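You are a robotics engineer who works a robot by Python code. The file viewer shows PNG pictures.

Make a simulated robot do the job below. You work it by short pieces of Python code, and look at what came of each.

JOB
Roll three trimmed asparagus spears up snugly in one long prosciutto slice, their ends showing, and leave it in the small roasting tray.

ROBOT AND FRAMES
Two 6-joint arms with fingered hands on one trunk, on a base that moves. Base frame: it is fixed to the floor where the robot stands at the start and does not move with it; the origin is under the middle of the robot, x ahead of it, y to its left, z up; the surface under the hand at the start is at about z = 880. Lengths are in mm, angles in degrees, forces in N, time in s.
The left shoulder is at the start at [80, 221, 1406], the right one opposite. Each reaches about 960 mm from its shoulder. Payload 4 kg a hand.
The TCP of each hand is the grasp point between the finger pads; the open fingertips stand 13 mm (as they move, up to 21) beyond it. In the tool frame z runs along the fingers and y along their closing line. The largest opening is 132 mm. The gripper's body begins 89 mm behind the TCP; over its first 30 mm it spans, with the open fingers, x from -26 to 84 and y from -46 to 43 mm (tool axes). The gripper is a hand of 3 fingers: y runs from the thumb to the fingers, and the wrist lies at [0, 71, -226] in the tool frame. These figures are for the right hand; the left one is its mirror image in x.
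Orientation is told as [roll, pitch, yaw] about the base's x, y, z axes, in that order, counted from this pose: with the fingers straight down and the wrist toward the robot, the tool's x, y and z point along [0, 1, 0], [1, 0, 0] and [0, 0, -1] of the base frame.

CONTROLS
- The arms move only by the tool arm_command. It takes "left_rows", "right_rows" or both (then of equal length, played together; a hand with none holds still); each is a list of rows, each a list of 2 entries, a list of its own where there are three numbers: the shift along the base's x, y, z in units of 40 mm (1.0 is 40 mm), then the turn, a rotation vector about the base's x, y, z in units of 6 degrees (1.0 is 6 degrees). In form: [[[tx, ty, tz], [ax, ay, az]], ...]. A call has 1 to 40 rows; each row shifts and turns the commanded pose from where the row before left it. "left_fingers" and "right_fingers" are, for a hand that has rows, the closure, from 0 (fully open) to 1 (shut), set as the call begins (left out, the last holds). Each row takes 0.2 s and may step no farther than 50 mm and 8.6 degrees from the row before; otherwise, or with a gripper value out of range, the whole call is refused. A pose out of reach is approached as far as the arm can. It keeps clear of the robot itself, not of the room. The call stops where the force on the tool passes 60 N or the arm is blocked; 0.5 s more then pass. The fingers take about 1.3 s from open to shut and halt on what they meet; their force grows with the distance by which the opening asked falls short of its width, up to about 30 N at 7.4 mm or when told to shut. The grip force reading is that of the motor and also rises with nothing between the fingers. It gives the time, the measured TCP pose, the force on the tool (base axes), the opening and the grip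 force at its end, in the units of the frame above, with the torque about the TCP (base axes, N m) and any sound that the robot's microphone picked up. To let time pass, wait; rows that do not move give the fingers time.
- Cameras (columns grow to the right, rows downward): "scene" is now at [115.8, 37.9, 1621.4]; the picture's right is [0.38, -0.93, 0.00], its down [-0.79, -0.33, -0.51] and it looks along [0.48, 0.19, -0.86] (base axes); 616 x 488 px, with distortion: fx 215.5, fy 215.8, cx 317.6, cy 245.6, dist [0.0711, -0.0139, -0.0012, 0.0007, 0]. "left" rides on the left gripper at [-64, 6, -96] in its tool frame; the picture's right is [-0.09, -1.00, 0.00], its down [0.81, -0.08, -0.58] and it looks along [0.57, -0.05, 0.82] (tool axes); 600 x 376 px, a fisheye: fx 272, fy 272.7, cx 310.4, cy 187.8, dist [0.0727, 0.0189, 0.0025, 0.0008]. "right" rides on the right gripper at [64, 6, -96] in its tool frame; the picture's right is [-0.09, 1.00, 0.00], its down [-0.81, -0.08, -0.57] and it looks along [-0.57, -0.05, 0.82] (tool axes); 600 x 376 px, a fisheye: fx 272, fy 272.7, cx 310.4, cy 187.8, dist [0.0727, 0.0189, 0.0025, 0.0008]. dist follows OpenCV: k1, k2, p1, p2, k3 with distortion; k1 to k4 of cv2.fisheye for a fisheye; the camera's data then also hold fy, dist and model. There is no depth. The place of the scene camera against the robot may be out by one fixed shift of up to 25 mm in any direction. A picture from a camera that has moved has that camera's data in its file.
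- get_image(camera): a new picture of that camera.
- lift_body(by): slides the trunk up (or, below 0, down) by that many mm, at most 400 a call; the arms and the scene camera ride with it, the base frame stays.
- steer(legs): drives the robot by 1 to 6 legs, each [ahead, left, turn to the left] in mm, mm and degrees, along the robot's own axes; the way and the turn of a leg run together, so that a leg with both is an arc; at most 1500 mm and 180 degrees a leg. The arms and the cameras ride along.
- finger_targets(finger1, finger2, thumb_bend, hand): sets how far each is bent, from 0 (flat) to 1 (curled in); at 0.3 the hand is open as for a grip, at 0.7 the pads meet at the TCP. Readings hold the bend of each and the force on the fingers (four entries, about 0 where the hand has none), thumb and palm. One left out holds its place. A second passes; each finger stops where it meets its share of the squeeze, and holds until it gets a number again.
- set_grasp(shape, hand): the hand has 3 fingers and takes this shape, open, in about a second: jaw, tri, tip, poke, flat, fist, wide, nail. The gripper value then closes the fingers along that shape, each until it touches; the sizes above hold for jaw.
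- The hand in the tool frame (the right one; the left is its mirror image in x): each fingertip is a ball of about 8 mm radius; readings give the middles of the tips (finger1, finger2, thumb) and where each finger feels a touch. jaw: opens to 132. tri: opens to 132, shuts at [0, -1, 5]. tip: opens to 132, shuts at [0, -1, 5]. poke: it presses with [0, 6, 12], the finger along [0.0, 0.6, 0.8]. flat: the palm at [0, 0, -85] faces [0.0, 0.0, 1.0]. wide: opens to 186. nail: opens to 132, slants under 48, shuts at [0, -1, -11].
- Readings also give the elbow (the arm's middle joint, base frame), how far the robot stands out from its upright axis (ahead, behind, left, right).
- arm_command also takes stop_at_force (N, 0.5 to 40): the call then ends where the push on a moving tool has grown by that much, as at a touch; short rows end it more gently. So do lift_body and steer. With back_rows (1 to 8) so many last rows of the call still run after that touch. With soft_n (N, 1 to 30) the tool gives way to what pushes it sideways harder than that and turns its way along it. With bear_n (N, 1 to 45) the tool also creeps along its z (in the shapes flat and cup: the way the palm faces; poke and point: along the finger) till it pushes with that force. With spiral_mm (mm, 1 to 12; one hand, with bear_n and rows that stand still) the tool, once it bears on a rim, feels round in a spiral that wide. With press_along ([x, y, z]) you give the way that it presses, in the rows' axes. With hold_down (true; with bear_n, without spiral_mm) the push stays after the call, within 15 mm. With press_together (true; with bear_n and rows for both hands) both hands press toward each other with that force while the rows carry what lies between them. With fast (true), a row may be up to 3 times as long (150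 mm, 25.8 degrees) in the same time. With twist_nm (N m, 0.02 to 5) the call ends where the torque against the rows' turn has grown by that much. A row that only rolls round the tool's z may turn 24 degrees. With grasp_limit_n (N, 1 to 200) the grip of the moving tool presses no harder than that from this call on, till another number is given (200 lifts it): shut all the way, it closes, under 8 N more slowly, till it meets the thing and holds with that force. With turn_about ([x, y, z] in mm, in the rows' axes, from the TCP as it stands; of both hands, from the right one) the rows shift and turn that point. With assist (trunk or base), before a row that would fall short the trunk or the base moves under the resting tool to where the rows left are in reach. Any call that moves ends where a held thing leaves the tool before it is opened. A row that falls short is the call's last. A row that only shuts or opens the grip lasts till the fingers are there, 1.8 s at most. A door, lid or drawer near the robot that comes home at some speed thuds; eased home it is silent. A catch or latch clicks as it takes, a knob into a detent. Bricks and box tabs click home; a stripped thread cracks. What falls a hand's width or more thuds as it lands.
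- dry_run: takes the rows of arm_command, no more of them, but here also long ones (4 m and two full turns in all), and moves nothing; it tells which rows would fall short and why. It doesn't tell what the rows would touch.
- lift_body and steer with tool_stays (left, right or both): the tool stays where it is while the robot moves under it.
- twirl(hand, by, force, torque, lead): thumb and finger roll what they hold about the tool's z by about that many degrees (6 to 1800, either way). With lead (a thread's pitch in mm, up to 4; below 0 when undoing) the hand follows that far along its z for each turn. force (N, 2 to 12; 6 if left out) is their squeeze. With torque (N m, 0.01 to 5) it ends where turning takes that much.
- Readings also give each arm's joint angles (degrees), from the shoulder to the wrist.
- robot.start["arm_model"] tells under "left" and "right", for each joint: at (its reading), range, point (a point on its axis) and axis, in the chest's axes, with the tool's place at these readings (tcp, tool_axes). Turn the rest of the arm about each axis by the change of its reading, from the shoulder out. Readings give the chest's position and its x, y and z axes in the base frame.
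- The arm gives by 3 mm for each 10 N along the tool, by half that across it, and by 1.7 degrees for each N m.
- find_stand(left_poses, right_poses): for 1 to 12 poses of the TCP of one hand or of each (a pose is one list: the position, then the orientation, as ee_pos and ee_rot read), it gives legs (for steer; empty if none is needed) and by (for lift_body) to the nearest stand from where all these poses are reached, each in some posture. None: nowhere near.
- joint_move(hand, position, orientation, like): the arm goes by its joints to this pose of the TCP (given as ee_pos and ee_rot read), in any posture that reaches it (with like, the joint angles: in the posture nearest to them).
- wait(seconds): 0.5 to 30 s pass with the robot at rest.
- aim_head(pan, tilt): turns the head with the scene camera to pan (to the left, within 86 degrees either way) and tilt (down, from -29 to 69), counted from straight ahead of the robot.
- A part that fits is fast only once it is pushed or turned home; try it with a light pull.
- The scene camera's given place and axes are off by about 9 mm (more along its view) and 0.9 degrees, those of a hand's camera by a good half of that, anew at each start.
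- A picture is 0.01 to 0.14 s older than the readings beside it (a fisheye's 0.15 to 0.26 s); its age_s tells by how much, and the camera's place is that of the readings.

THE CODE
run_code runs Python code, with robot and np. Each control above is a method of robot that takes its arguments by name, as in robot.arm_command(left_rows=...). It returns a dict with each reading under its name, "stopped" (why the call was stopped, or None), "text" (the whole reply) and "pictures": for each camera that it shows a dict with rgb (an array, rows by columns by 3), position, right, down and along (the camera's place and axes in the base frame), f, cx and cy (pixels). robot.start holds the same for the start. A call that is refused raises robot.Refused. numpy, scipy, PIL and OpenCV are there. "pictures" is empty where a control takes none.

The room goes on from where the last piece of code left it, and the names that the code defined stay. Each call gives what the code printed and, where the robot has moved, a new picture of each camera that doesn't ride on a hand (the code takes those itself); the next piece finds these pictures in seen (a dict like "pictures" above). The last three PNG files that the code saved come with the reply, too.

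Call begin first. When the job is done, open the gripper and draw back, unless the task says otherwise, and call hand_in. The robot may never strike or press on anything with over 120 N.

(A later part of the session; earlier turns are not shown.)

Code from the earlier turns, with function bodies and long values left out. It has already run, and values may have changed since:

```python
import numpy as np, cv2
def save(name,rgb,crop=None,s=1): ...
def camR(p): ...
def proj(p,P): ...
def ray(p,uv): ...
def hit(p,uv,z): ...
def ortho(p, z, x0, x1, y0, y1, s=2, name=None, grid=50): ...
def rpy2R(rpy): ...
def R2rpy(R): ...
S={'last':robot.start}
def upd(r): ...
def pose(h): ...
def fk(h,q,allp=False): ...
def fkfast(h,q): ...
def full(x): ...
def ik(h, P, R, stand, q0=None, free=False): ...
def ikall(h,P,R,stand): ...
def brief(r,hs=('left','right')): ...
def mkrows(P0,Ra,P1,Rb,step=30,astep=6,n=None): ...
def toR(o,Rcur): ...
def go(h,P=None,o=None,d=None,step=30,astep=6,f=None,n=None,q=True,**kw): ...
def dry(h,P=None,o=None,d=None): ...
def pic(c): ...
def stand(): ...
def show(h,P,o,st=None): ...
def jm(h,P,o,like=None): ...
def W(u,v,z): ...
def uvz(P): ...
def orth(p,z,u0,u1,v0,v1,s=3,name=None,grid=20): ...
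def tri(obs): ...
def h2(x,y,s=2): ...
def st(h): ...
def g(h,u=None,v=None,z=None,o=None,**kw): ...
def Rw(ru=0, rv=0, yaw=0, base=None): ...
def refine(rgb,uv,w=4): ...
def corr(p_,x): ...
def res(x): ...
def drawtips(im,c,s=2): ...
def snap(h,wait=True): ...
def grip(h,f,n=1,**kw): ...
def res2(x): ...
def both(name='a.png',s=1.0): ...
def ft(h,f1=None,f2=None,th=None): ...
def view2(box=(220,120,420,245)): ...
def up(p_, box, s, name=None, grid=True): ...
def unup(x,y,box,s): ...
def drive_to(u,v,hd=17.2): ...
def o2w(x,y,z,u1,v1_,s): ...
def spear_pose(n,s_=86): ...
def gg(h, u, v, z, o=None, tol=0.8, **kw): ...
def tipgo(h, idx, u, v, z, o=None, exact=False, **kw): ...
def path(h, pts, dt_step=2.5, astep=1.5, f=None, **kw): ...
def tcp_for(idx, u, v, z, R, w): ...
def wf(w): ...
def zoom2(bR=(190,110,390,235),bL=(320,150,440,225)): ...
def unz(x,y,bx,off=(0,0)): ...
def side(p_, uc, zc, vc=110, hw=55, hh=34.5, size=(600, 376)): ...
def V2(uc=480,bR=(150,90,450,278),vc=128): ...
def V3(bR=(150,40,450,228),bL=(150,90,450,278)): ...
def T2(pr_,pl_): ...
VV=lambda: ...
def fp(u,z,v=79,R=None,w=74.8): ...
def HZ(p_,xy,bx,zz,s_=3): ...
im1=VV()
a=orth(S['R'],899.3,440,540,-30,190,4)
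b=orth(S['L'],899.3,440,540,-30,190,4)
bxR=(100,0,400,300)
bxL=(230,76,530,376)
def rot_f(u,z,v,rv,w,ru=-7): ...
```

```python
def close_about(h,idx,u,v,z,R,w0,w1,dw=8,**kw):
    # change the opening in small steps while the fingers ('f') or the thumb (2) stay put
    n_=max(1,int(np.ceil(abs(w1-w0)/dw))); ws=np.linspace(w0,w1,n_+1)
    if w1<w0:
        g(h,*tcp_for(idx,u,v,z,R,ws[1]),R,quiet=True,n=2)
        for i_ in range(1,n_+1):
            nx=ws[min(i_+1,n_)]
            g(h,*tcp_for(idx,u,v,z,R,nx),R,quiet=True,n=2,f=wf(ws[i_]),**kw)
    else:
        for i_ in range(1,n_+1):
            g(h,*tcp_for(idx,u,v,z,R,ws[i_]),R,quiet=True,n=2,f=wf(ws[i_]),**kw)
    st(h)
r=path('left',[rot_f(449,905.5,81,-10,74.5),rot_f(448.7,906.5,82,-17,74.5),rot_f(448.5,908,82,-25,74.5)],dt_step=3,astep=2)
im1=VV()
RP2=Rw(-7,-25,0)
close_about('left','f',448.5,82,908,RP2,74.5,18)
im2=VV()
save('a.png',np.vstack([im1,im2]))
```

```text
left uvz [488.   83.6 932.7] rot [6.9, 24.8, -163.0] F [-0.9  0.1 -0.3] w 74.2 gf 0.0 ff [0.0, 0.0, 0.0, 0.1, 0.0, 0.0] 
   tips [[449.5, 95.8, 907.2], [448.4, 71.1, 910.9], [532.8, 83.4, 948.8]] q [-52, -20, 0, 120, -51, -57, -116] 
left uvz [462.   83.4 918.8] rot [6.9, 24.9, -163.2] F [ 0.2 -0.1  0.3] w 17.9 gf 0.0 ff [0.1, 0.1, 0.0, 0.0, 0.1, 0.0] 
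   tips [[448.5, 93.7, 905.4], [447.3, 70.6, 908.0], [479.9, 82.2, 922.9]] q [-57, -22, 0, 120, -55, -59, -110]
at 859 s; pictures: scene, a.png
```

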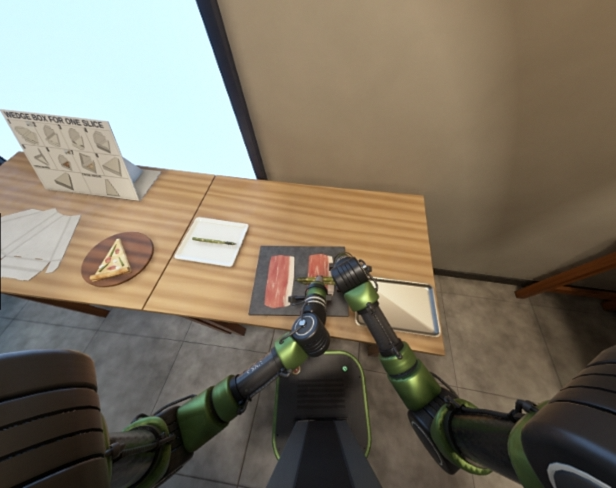

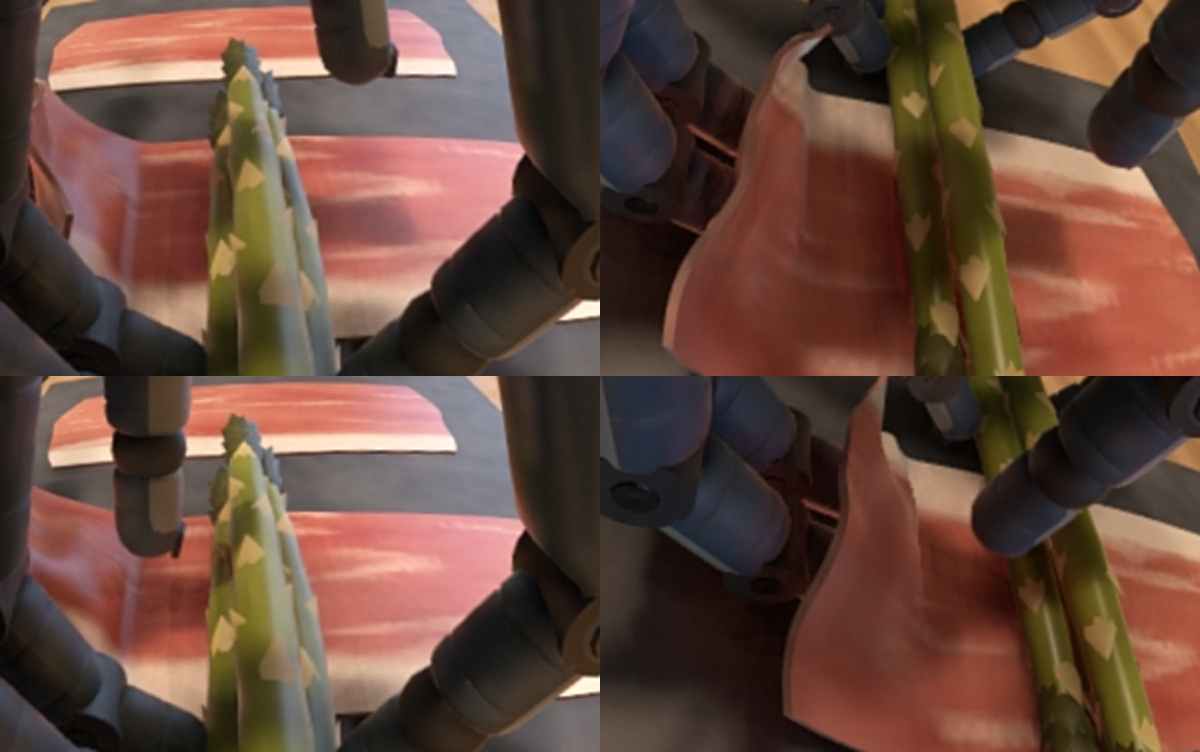

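```python
close_about('left','f',449.5,82,908.5,RP2,18,6,dw=6)
r=g('left',*tcp_for('f',449.5,82,908.5,RP2,1),RP2,n=2,quiet=True)
r=grip('left',1.0,n=5,grasp_limit_n=2.5)
im1=VV(); st('left')
save('a.png',im1)
save('b.png',np.hstack([S['R']['rgb'][::-1,::-1],S['L']['rgb'][::-1,::-1]]))
```

```text
left uvz [457.6  81.4 916.3] rot [6.8, 25.2, -163.4] F [-0.3  1.  -0.2] w 5.7 gf 0.0 ff [0.0, 0.0, 0.1, 0.0, 0.0, 0.0] 
   tips [[450.4, 92.3, 905.3], [449.0, 69.2, 908.1], [469.9, 80.7, 917.2]] q [-58, -23, 0, 120, -56, -60, -109] 
left uvz [455.4  82.1 918. ] rot [7.4, 25.0, -162.6] F [ 0.1 -0.2 -0.2] w 0.0 gf 2.0 ff [0.1, 0.0, 0.0, 0.1, 0.0, 0.0] 
   tips [[452.9, 93.0, 908.4], [452.0, 69.1, 910.9], [463.8, 81.3, 916.3]] q [-58, -23, 0, 120, -56, -60, -108]
at 868 s; pictures: scene, a.png, b.png
```

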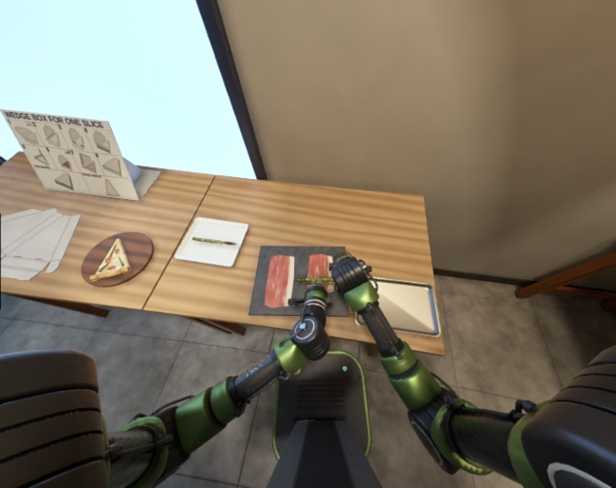

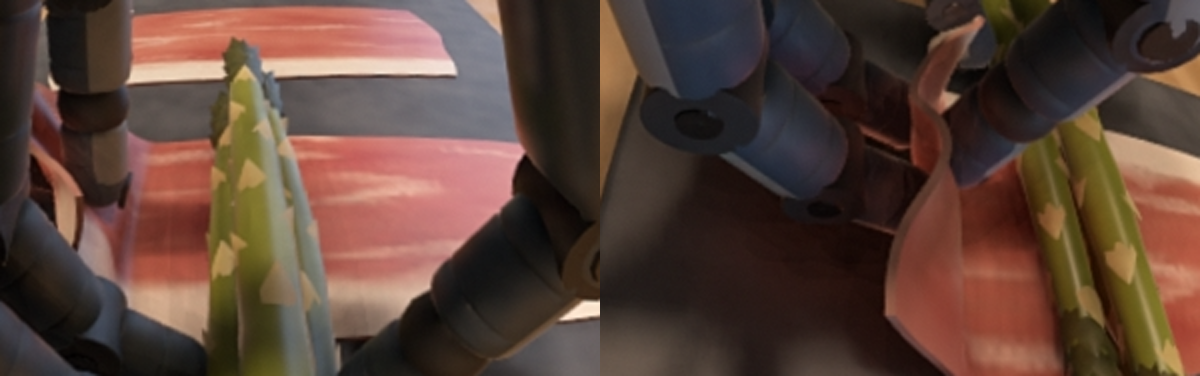

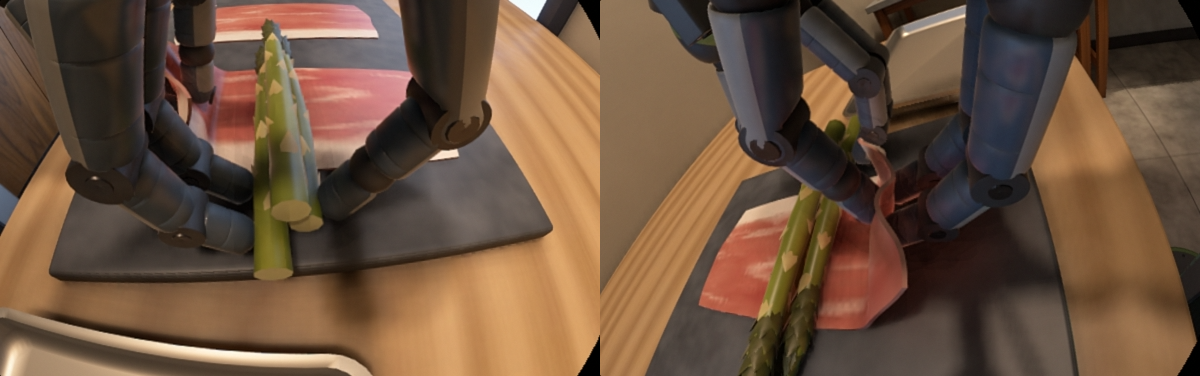

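```python
def pp(u,z,rv,v=82,ru=-7,yaw=0):
    R=Rw(ru,rv,yaw); return (*uvz(W(u,v,z)-R@np.array([0,0,4.5])),R)
r=path('left',[pp(466,925,-20),pp(478,936,-10),pp(492,942,0)],dt_step=3,astep=2.2)
im1=VV()
save('a.png',im1)
save('b.png',np.hstack([S['R']['rgb'][::-1,::-1],S['L']['rgb'][::-1,::-1]]))
```

```text
left uvz [491.4  82.9 945.9] rot [6.8, -0.1, -163.2] F [ 0.4  0.3 -0.2] w 0.0 gf 2.9 ff [0.1, 0.0, 0.0, 0.0, 0.0, 0.1] 
   tips [[485.1, 93.9, 938.4], [485.1, 69.9, 940.8], [498.3, 82.0, 940.7]] q [-39, -7, 0, 121, -20, -78, -141]
at 875 s; pictures: scene, a.png, b.png
```

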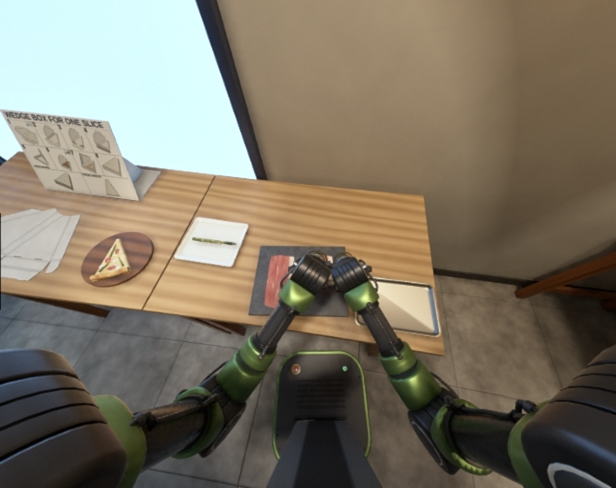

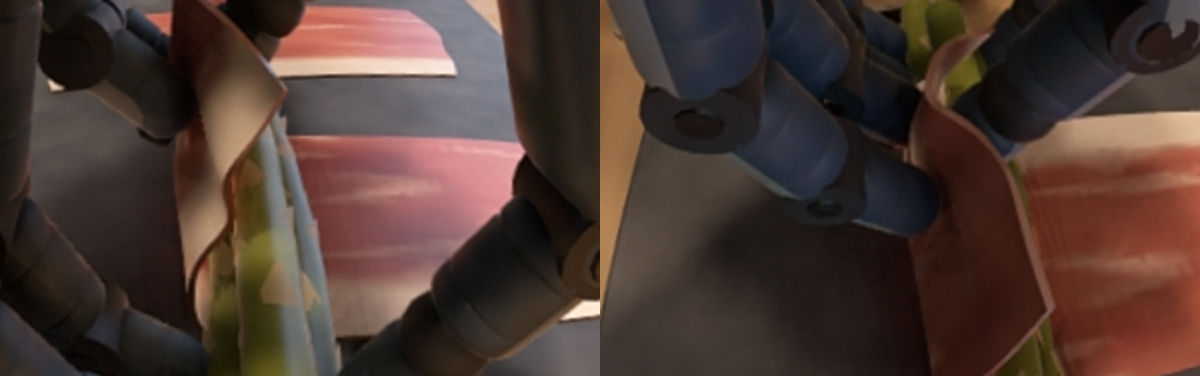

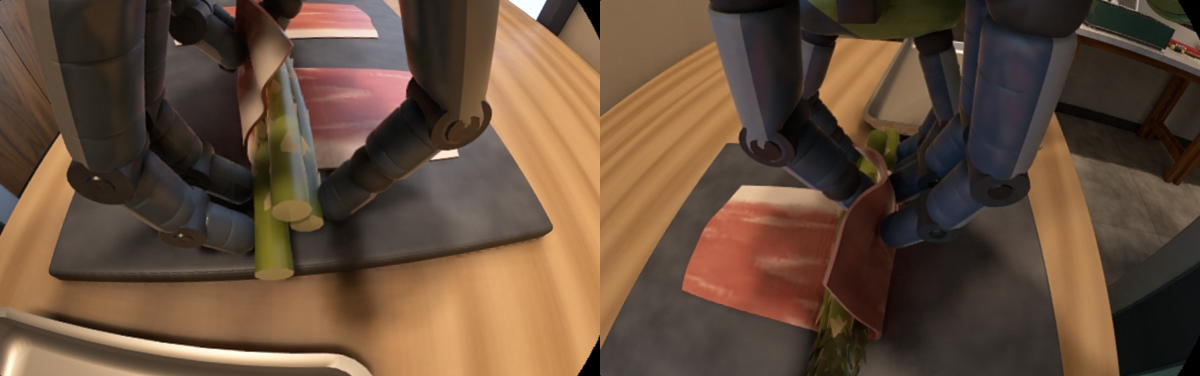

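```python
bxR=(150,0,400,250); bxL=(150,100,400,350)
save('a.png',S['R']['rgb'][::-1,::-1],bxR,3)
save('b.png',S['L']['rgb'][::-1,::-1],bxL,3)
save('c.png',side(S['L'],505,930,128,hw=48,hh=42,size=(800,700)))
```

```text
at 875 s; pictures: a.png, b.png, c.png
```

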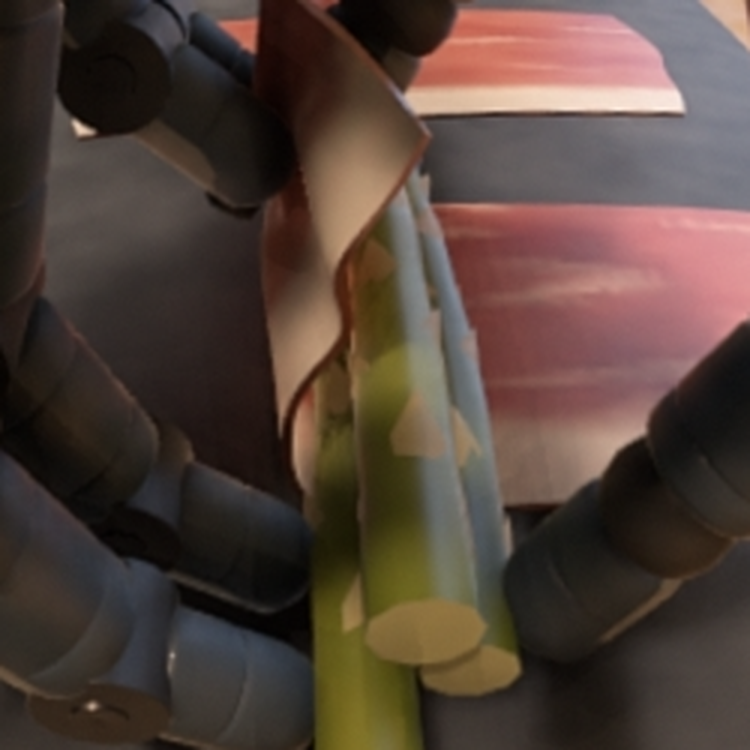

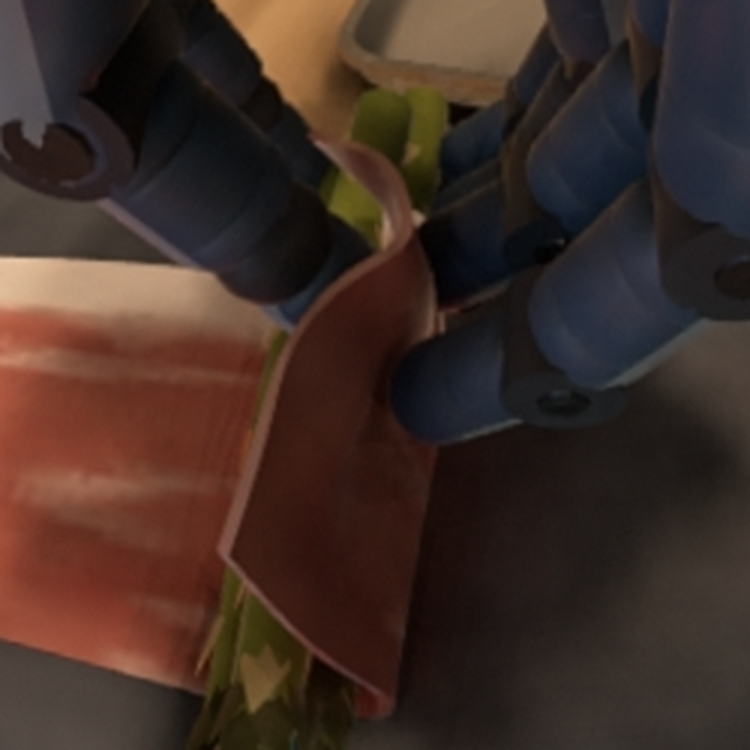

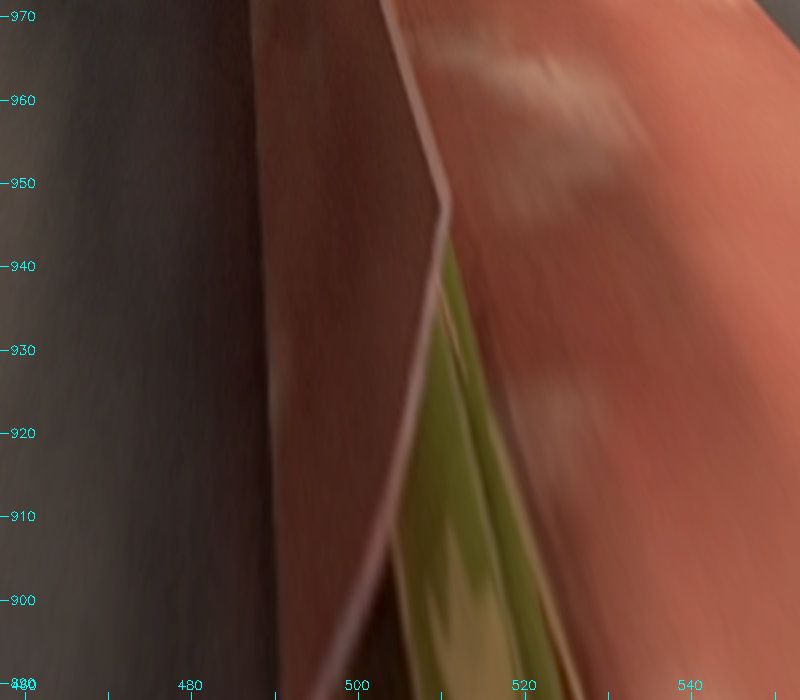

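```python
print('right corner',T2((429,135),(310,135)))
print('edge',T2((335,15),(390,170)),T2((335,15),(380,160)),T2((335,15),(400,190)))
for zz in (950,955,960,965): print(zz,HZ(S['L'],(226,553),bxL,zz),HZ(S['L'],(385,255),bxL,zz))
print('left base',HZ(S['L'],(390,710),bxL,897))
a=orth(S['L'],892.7,480,640,10,150,4); b=orth(S['R'],892.7,480,640,10,150,4)
save('a.png',np.hstack([a,b]))
```

```text
right corner (array([512.3,  55.3, 950. ]), [0.5, 0.4])
edge (array([499. ,  73.9, 960. ]), [5.7, 5.5]) (array([499.8,  72.6, 960.6]), [3.8, 3.6]) (array([498.2,  76.8, 959. ]), [7.7, 7.7])
950 [509.6 128.8 950. ] [496.6  81.5 950. ]
955 [508.3 130.6 955. ] [496.   86.1 955. ]
960 [506.9 132.5 960. ] [495.4  90.6 960. ]
965 [505.6 134.4 965. ] [494.8  95.2 965. ]
left base [491.2 133.6 897. ]
at 875 s; pictures: a.png
```

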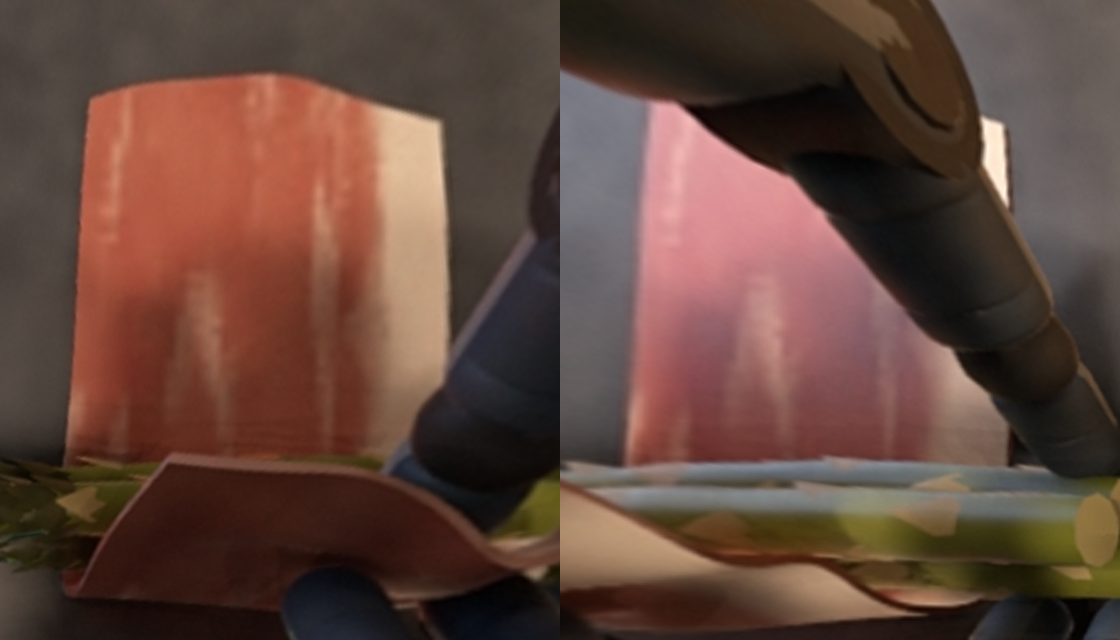

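```python
q_=pp(521,929.5,35); dry('left',W(*q_[:3]),q_[3])
r=path('left',[pp(505,941.5,12),pp(515,936.5,25),pp(521,930,35)],dt_step=3,astep=2.2)
im1=VV()
save('a.png',im1)
save('b.png',np.hstack([S['R']['rgb'][::-1,::-1],S['L']['rgb'][::-1,::-1]]))
```

```text
every row is in reach
left fingertips at the last pose, as now bent (base frame): [[463.0, 239.0, 931.0], [473.0, 217.0, 933.0], [479.0, 232.0, 925.0]]
left uvz [522.3  83.1 933.9] rot [6.9, -35.0, -163.0] F [-0.6  0.1  0. ] w 0.0 gf 2.6 ff [0.0, 0.0, 0.0, 0.1, 0.0, 0.0] 
   tips [[512.8, 94.1, 931.3], [514.3, 70.1, 933.3], [525.0, 82.3, 925.7]] q [-25, 14, 0, 94, 3, -101, -150]
at 884 s; pictures: scene, a.png, b.png
```

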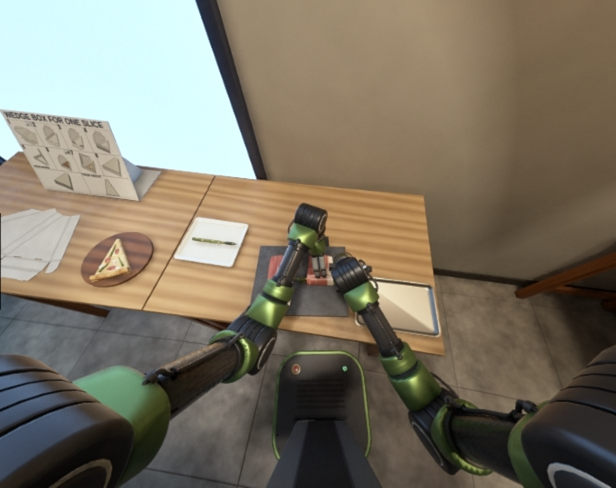

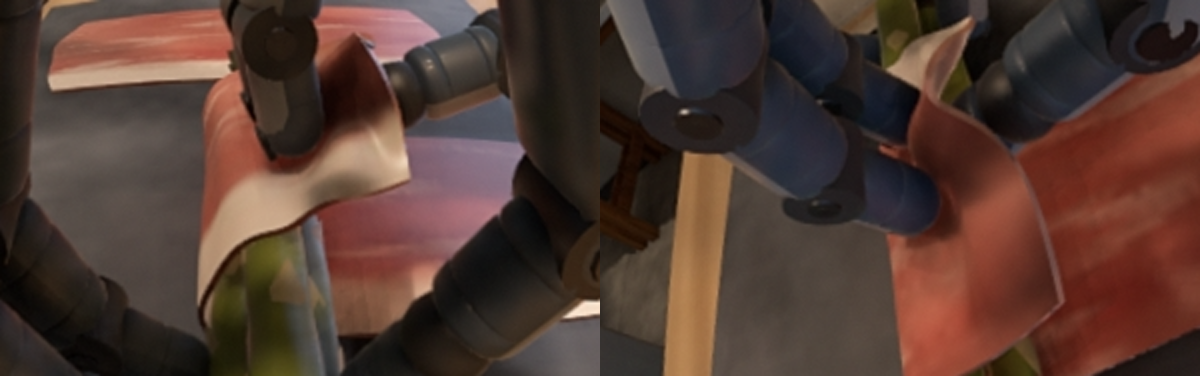

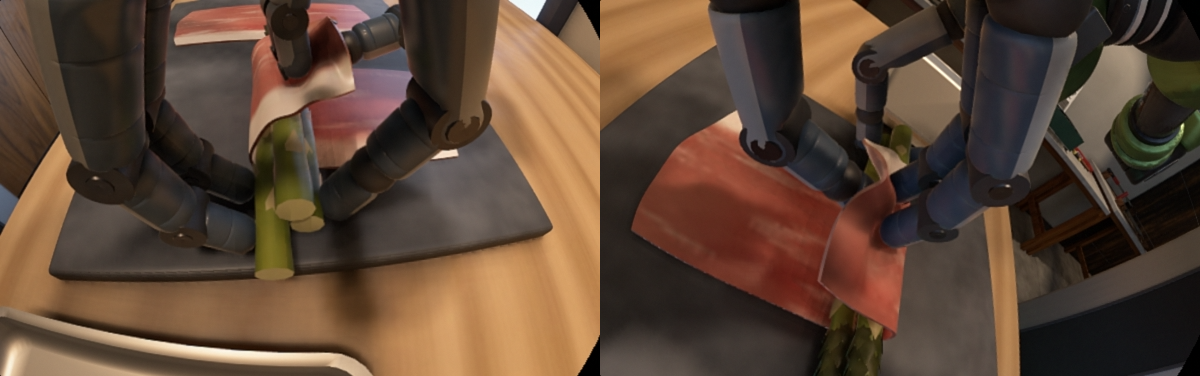

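```python
r=ft('left',None,None,0.62); st('left')
im1=VV()
r=ft('left',None,None,0.555); st('left')
im2=VV()
save('a.png',np.vstack([im1,im2]))
```

```text
left uvz [522.4  83.1 933.7] rot [7.0, -34.9, -162.9] F [0.9 0.1 0.1] w 4.4 gf 0.0 ff [0.1, 0.0, 0.0, 0.1, 0.0, 0.0] 
   tips [[517.5, 93.6, 929.4], [520.5, 70.7, 930.3], [531.0, 81.9, 918.4]] q [-26, 14, 0, 94, 3, -101, -150] 
left uvz [522.4  83.1 933.7] rot [7.0, -34.9, -162.9] F [ 1.  -0.3  0. ] w 10.1 gf 0.1 ff [0.0, 0.0, 0.0, 0.0, 0.1, 0.0] 
   tips [[519.5, 94.2, 929.2], [520.9, 71.1, 931.7], [536.8, 82.0, 915.6]] q [-26, 14, 0, 94, 3, -101, -150]
at 893 s; pictures: scene, a.png
```

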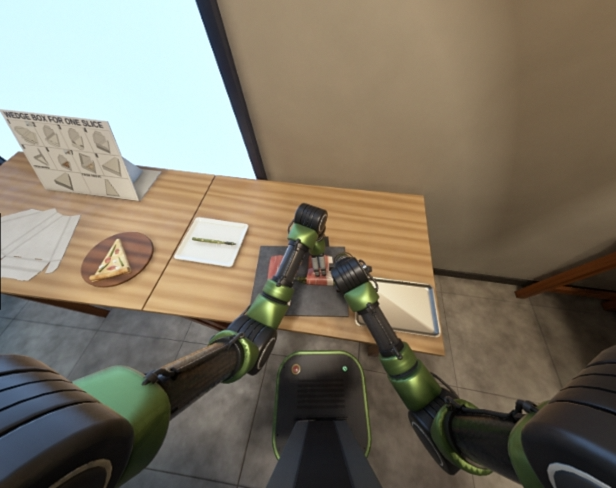

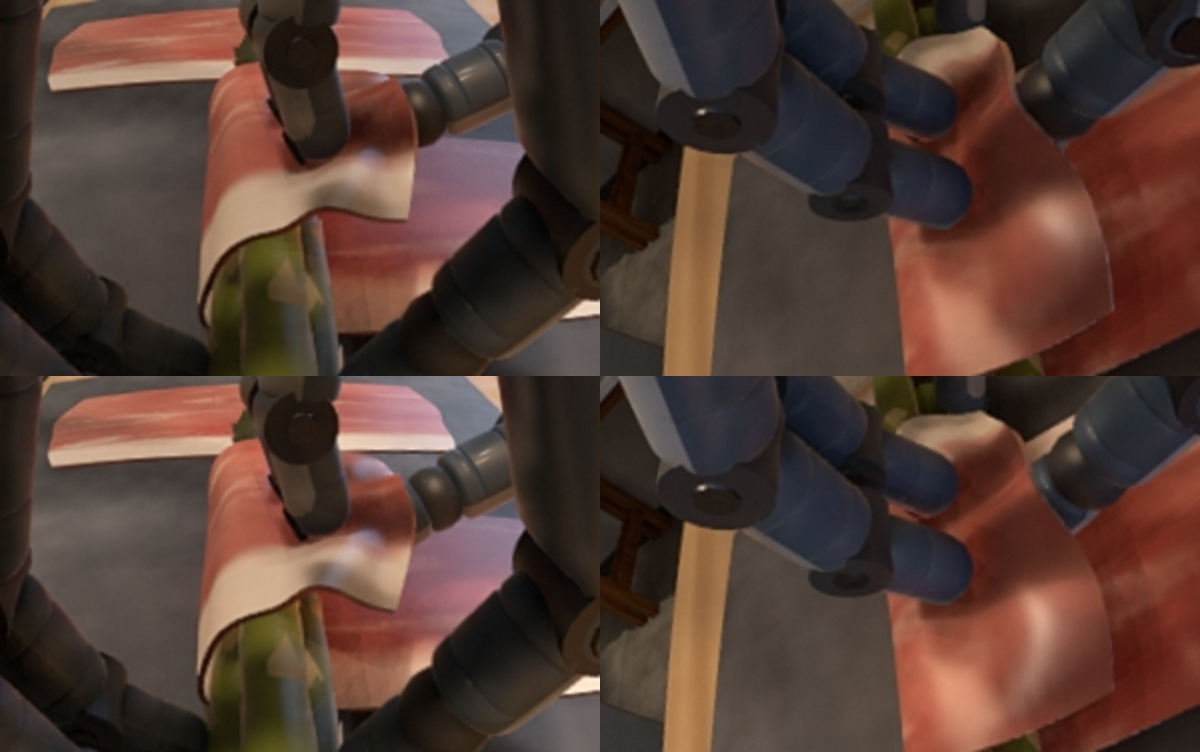

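```python
print(S['last']['left_bend'])
r=ft('left',None,None,0.48); st('left')
im1=VV()
save('a.png',im1)
save('b.png',np.hstack([S['R']['rgb'][::-1,::-1],S['L']['rgb'][::-1,::-1]]))
```

```text
[0.73, 0.73, 0.64]
left uvz [522.4  83.1 933.7] rot [7.0, -34.9, -162.9] F [-0.5 -0.2  1.1] w 31.0 gf 0.2 ff [0.0, 0.0, 0.1, 0.0, 0.1, 0.0] 
   tips [[519.5, 94.2, 929.2], [520.9, 71.1, 931.7], [556.8, 82.4, 904.4]] q [-26, 14, 0, 94, 3, -101, -150]
at 898 s; pictures: scene, a.png, b.png
```

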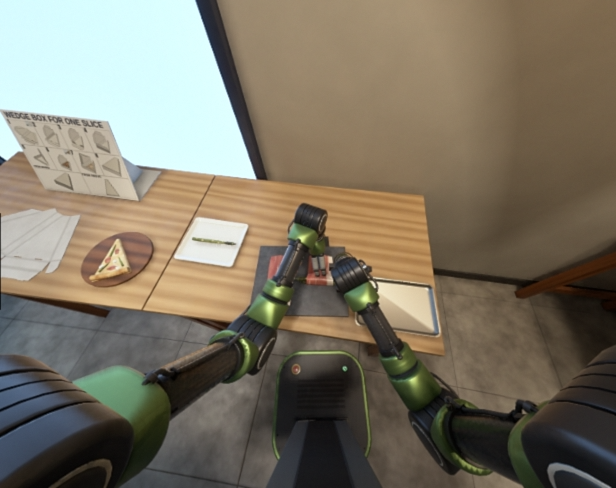

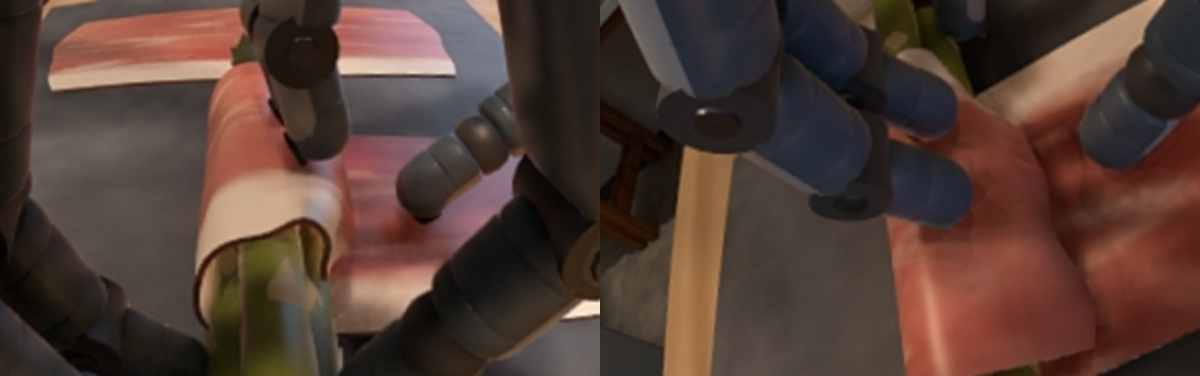

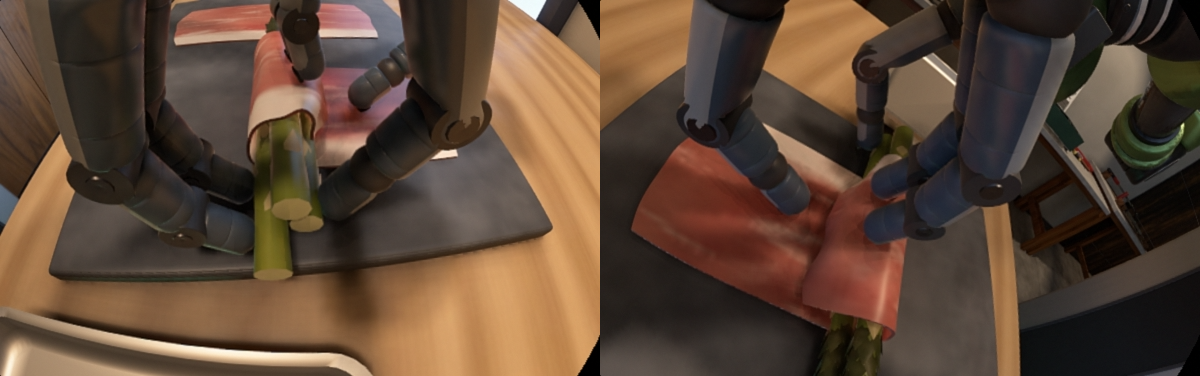

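```python
r=path('left',[(520,83,944,Rw(-7,30,0)),(510,83,956,Rw(-7,10,0))],dt_step=3,astep=2.5)
r=g('left',507,84,956,Rw(-7,-10,0),step=3,astep=2.5,f=wf(52),grasp_limit_n=2)
im1=VV()
bxR=(170,0,420,250); bxL=(170,126,420,376)
save('a.png',np.hstack([up(S['R'],bxR,3),up(S['L'],bxL,3)]))
save('c.png',side(S['R'],508,912,40,hw=40,hh=25,size=(960,600)))
```

```text
left uvz [510.5  82.3 956.6] rot [7.0, -10.2, -163.2] F [-0.2  0.3 -0.3] w 31.2 gf 0.1 ff [0.1, 0.0, 0.1, 0.1, 0.0, 0.0] 
   tips [[509.8, 93.4, 951.4], [509.9, 70.3, 954.1], [553.9, 81.4, 944.4]] q [-33, 1, 0, 116, -11, -88, -147] 
left uvz [505.9  84.4 954.5] rot [7.1, 10.2, -163.1] F [-0.2  0.3  0.1] w 51.5 gf 0.0 ff [0.1, 0.0, 0.0, 0.1, 0.0, 0.0] 
   tips [[473.2, 95.2, 940.7], [473.0, 71.4, 945.0], [541.1, 83.7, 956.2]] q [-41, -11, 0, 123, -28, -69, -138]
at 908 s; pictures: scene, a.png, c.png
```

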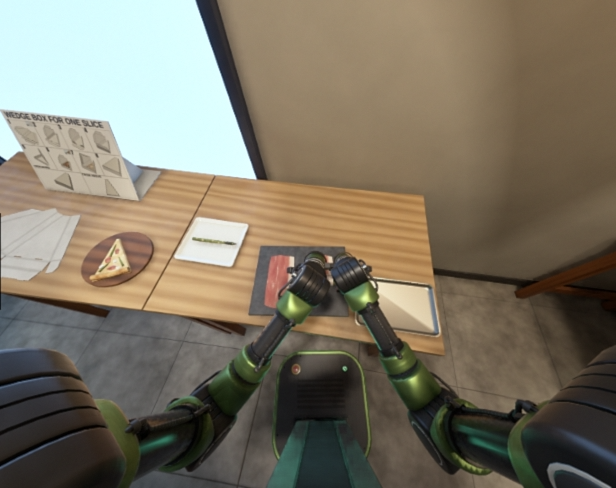

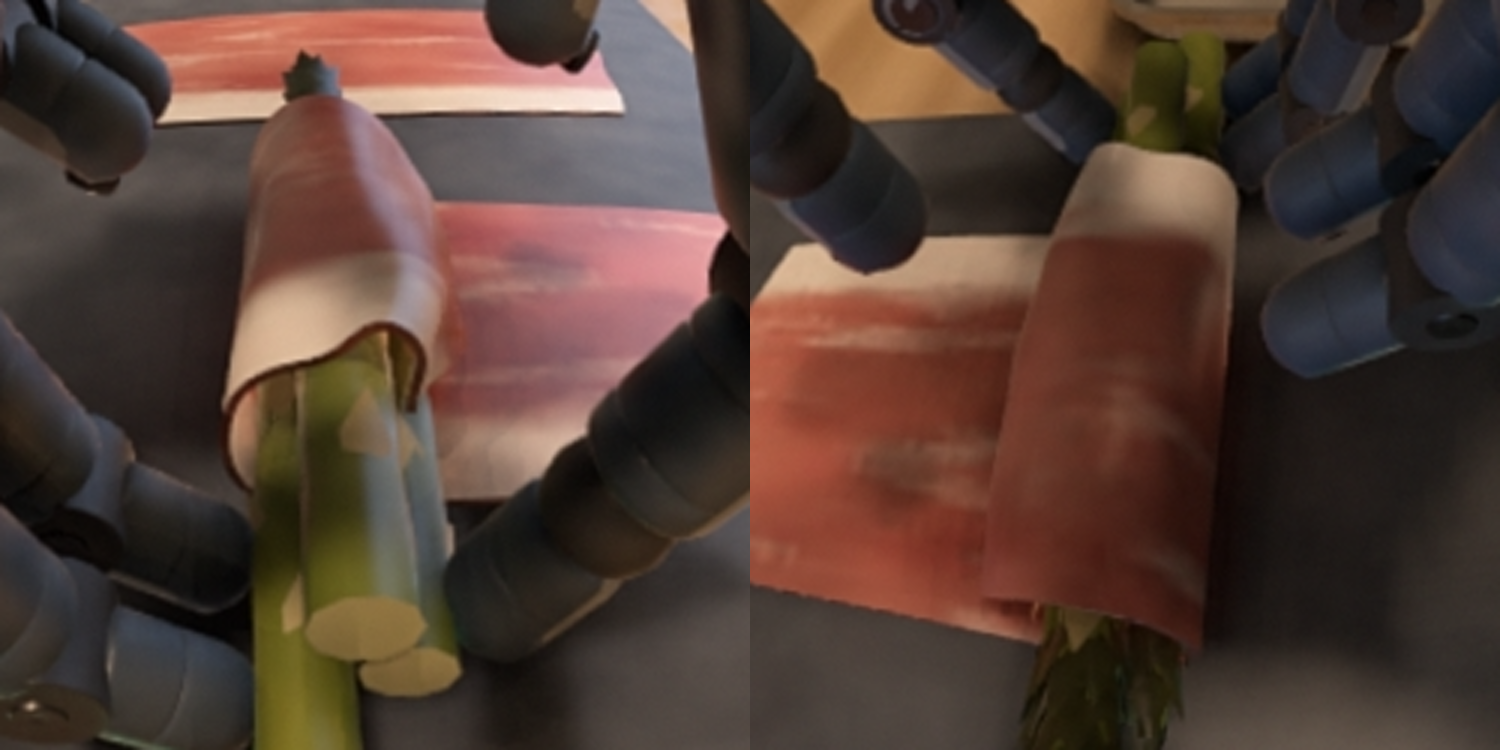

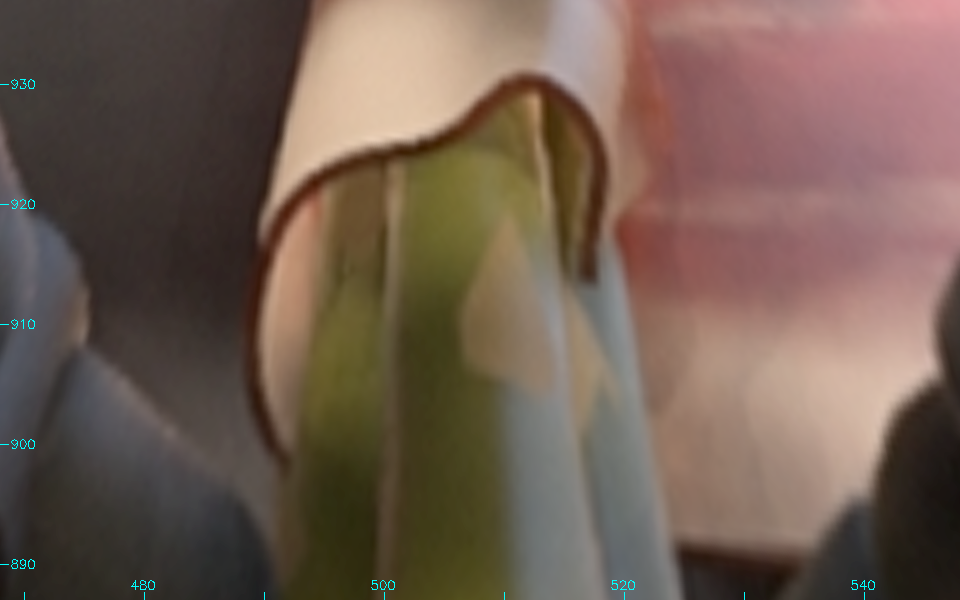

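```python
YW=-1.5
def two(fu,fz,tu,tz,v=85,ru=-7,yaw=None):
    # pose and opening that put the fingers' middle at (fu,fz) and the thumb at (tu,tz)
    yaw=YW if yaw is None else yaw
    L_=np.hypot(tu-fu,tz-fz); rv_=-np.degrees(np.arctan2(tz-fz,tu-fu))+np.degrees(np.arcsin(1.0/L_))
    R=Rw(ru,rv_,yaw); mid=W((fu+tu)/2,v,(fz+tz)/2)
    return (*uvz(mid-R@np.array([0,-0.3,4.5])),R),L_-16.4,rv_
qg,wg,rvg=two(483.3,903.4,524.9,914.0); print(np.round(qg[:3],1),wg,rvg)
RG=qg[3]
dry('left',W(*qg[:3]),RG)
r=g('left',qg[0]-3,qg[1],935,RG,step=4,astep=2,f=wf(45))
r=gg('left',qg[0]-0.5,qg[1],qg[2]+2.6,RG,step=2.5); st('left')
im1=VV(); save('a.png',im1)
```

```text
[502.8  85.6 913. ] 26.529244111677507 -12.960428802664646
every row is in reach
left fingertips at the last pose, as now bent (base frame): [[424.0, 232.0, 899.0], [429.0, 209.0, 903.0], [491.0, 239.0, 916.0]]
left uvz [500.7  86.3 935.5] rot [7.0, 12.5, -164.3] F [-0.8 -0.5 -0.4] w 46.4 gf 0.0 ff [0.1, 0.0, 0.0, 0.1, 0.0, 0.0] 
   tips [[472.3, 97.5, 922.0], [471.1, 74.7, 925.5], [533.2, 84.6, 938.4]] q [-42, -14, 0, 121, -30, -64, -135] 
left uvz [502.7  87.6 913.6] rot [7.0, 12.9, -164.7] F [-0.3  0.2  0.6] w 46.4 gf 0.0 ff [0.4, 0.0, 0.0, 0.0, 0.0, 0.0] 
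   tips [[474.4, 98.9, 899.9], [473.1, 76.2, 903.4], [535.1, 85.7, 916.7]] q [-42, -14, 0, 118, -31, -60, -133]
at 916 s; pictures: scene, a.png
```

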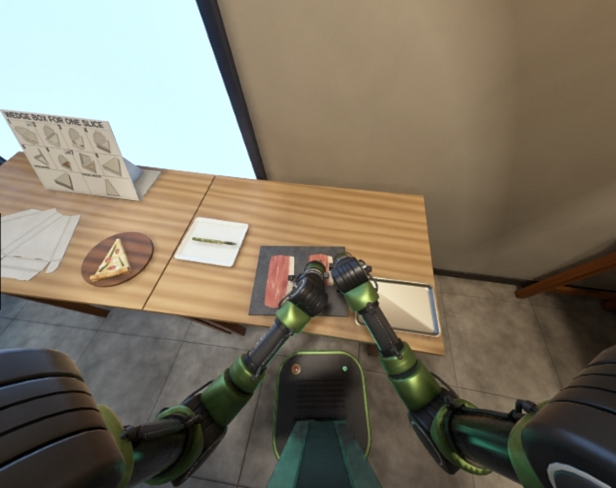

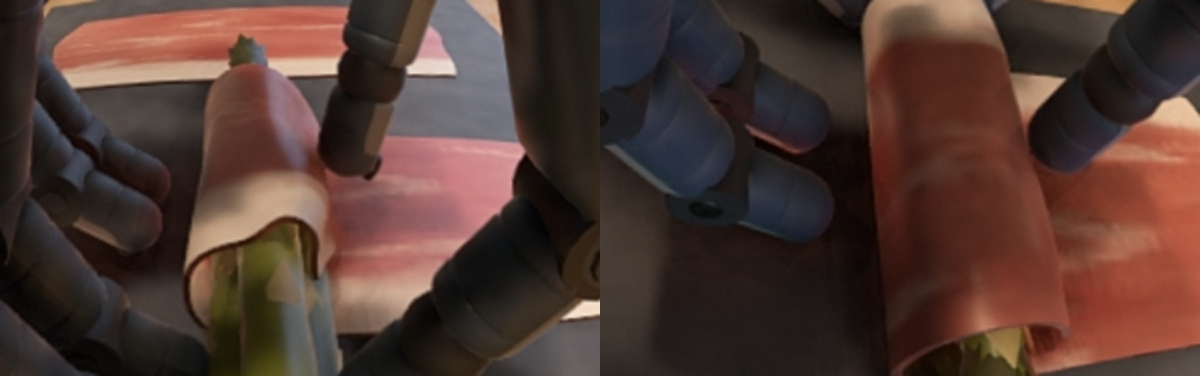

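```python
r=g('left',506.5,86,915,RG,step=1.2,quiet=True)
r=grip('left',wf(37),n=3,grasp_limit_n=2); st('left')
im1=VV()
save('a.png',im1)
```

```text
left uvz [506.2  86.  915.4] rot [6.9, 13.1, -164.2] F [-0.4 -0.2 -0.1] w 37.2 gf 0.1 ff [0.0, 0.0, 0.0, 0.1, 0.1, 0.1] 
   tips [[481.5, 97.8, 903.3], [481.6, 74.2, 906.5], [534.7, 85.1, 918.1]] q [-42, -14, 0, 118, -32, -60, -132]
at 923 s; pictures: scene, a.png
```

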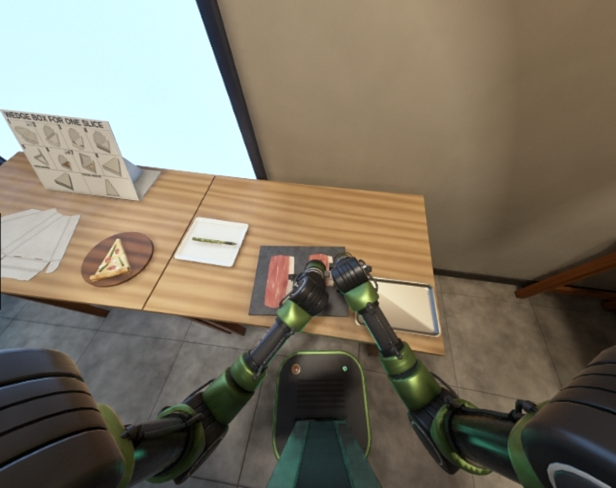

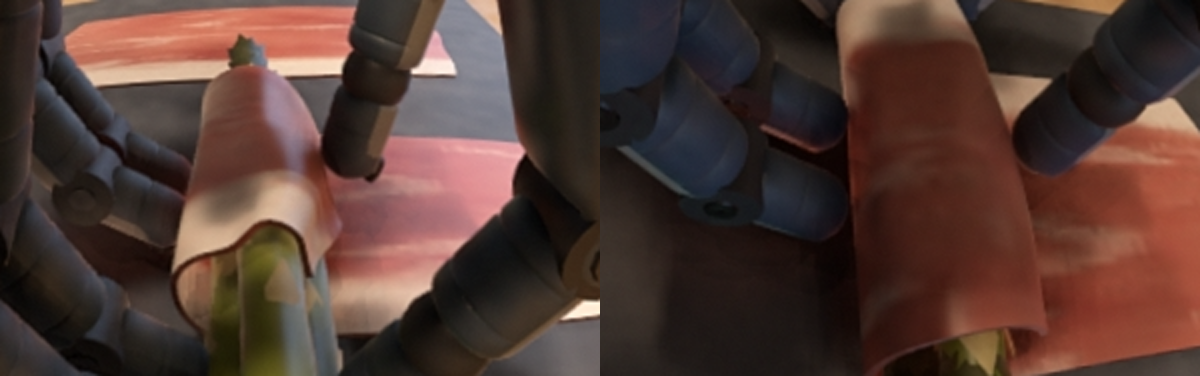

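```python
bxR=(170,0,420,250); bxL=(170,126,420,376)
save('a.png',np.hstack([up(S['R'],bxR,3),up(S['L'],bxL,3)]))
save('c.png',side(S['R'],508,912,40,hw=40,hh=25,size=(960,600)))
```

```text
at 923 s; pictures: a.png, c.png
```

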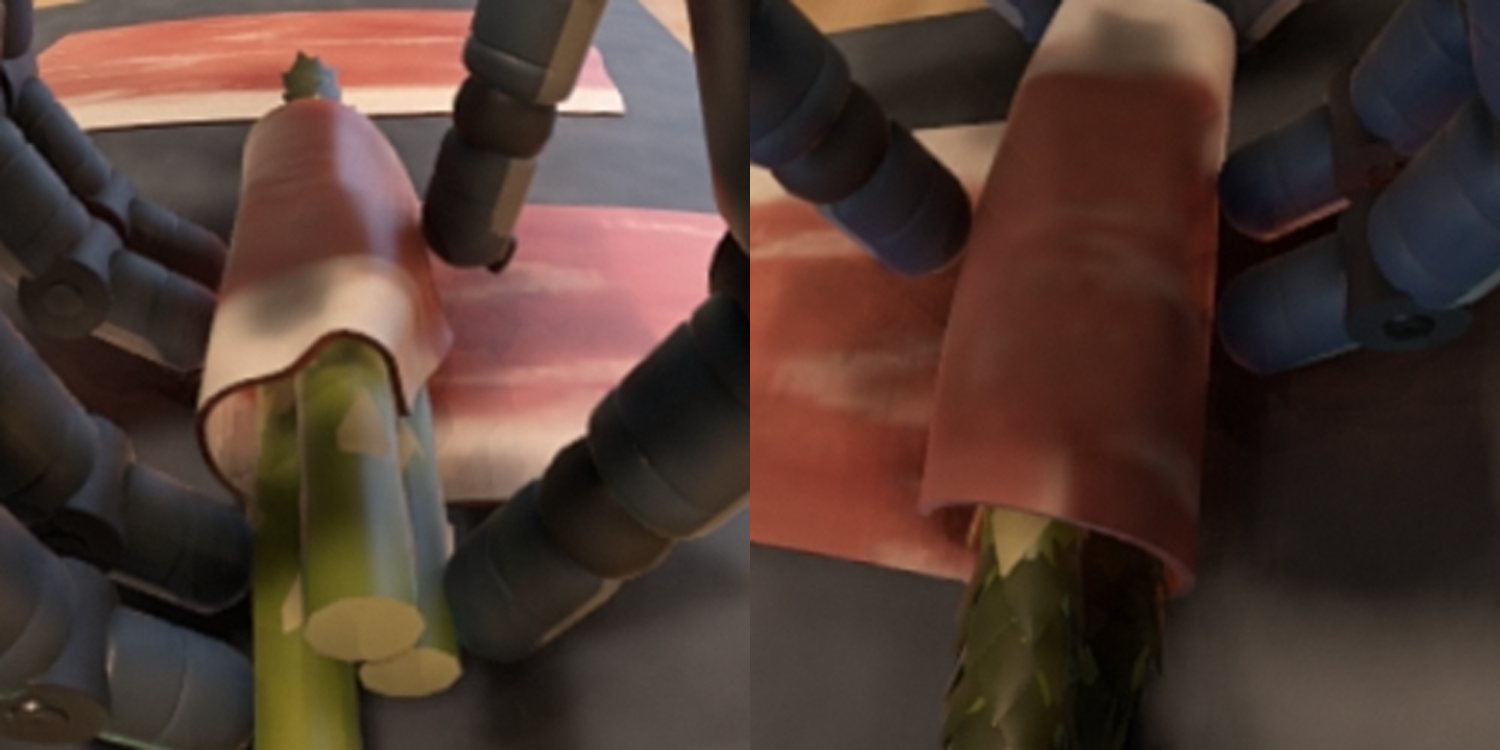

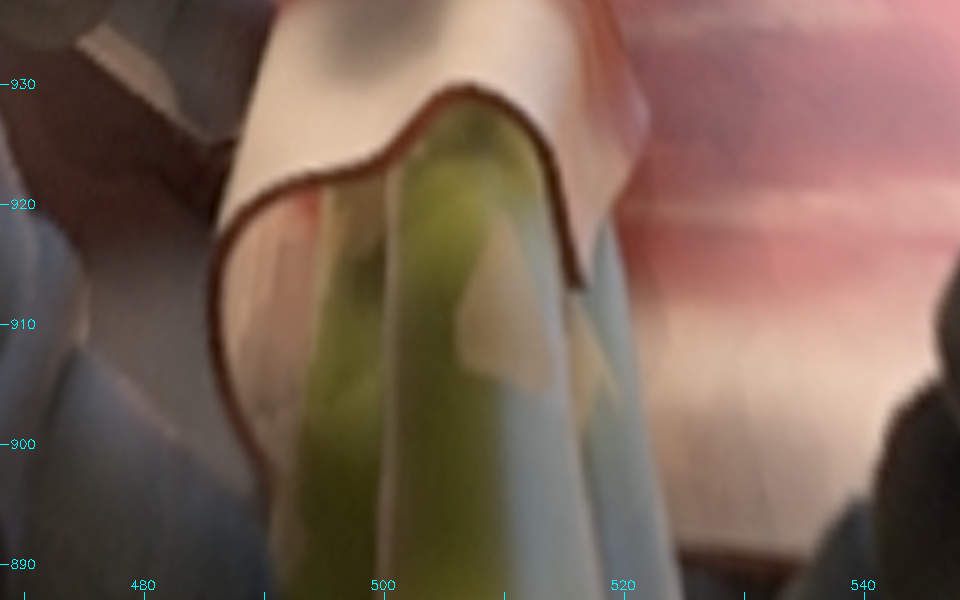

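```python
r=g('left',504.6,86,913.8,RG,n=2,f=wf(33),grasp_limit_n=2,quiet=True)
r=g('left',503.0,86,913.0,RG,n=2,f=wf(29),grasp_limit_n=2,quiet=True); st('left')
r=grip('left',wf(20),n=5,grasp_limit_n=2); 
im1=VV(); st('left'); st('right'); print(S['last'].get('left_touch'))
save('a.png',np.hstack([up(S['R'],bxR,3),up(S['L'],bxL,3)]))
```

```text
left uvz [502.9  86.6 912.1] rot [7.3, 12.6, -164.2] F [0.9 0.1 1.9] w 29.7 gf 0.0 ff [0.7, 0.0, 0.0, 0.0, 0.0, 0.0] 
   tips [[483.5, 98.7, 901.0], [481.7, 73.3, 904.3], [527.0, 84.8, 913.1]] q [-42, -14, 0, 118, -31, -60, -132] 
left uvz [502.9  86.1 912.6] rot [7.3, 12.8, -164.4] F [ 0.9 -0.5  2.8] w 25.7 gf 1.8 ff [0.0, 0.1, 0.0, 0.0, 0.0, 0.0] 
   tips [[485.4, 97.5, 902.4], [484.2, 74.5, 904.4], [524.2, 85.5, 913.4]] q [-42, -14, 0, 118, -31, -60, -132] 
right uvz [505.2  10.8 908.4] rot [0.5, 0.3, -163.7] F [-0.2 -1.  -0.8] w 25.2 gf 5.3 ff [2.4, 1.9, 0.0, 0.1, 4.3, 0.1] 
   tips [[485.6, -1.1, 903.8], [485.9, 23.4, 903.2], [526.7, 10.1, 904.5]] q [-30, -12, 0, 119, -21, -72, -150] 
None
at 930 s; pictures: scene, a.png
```

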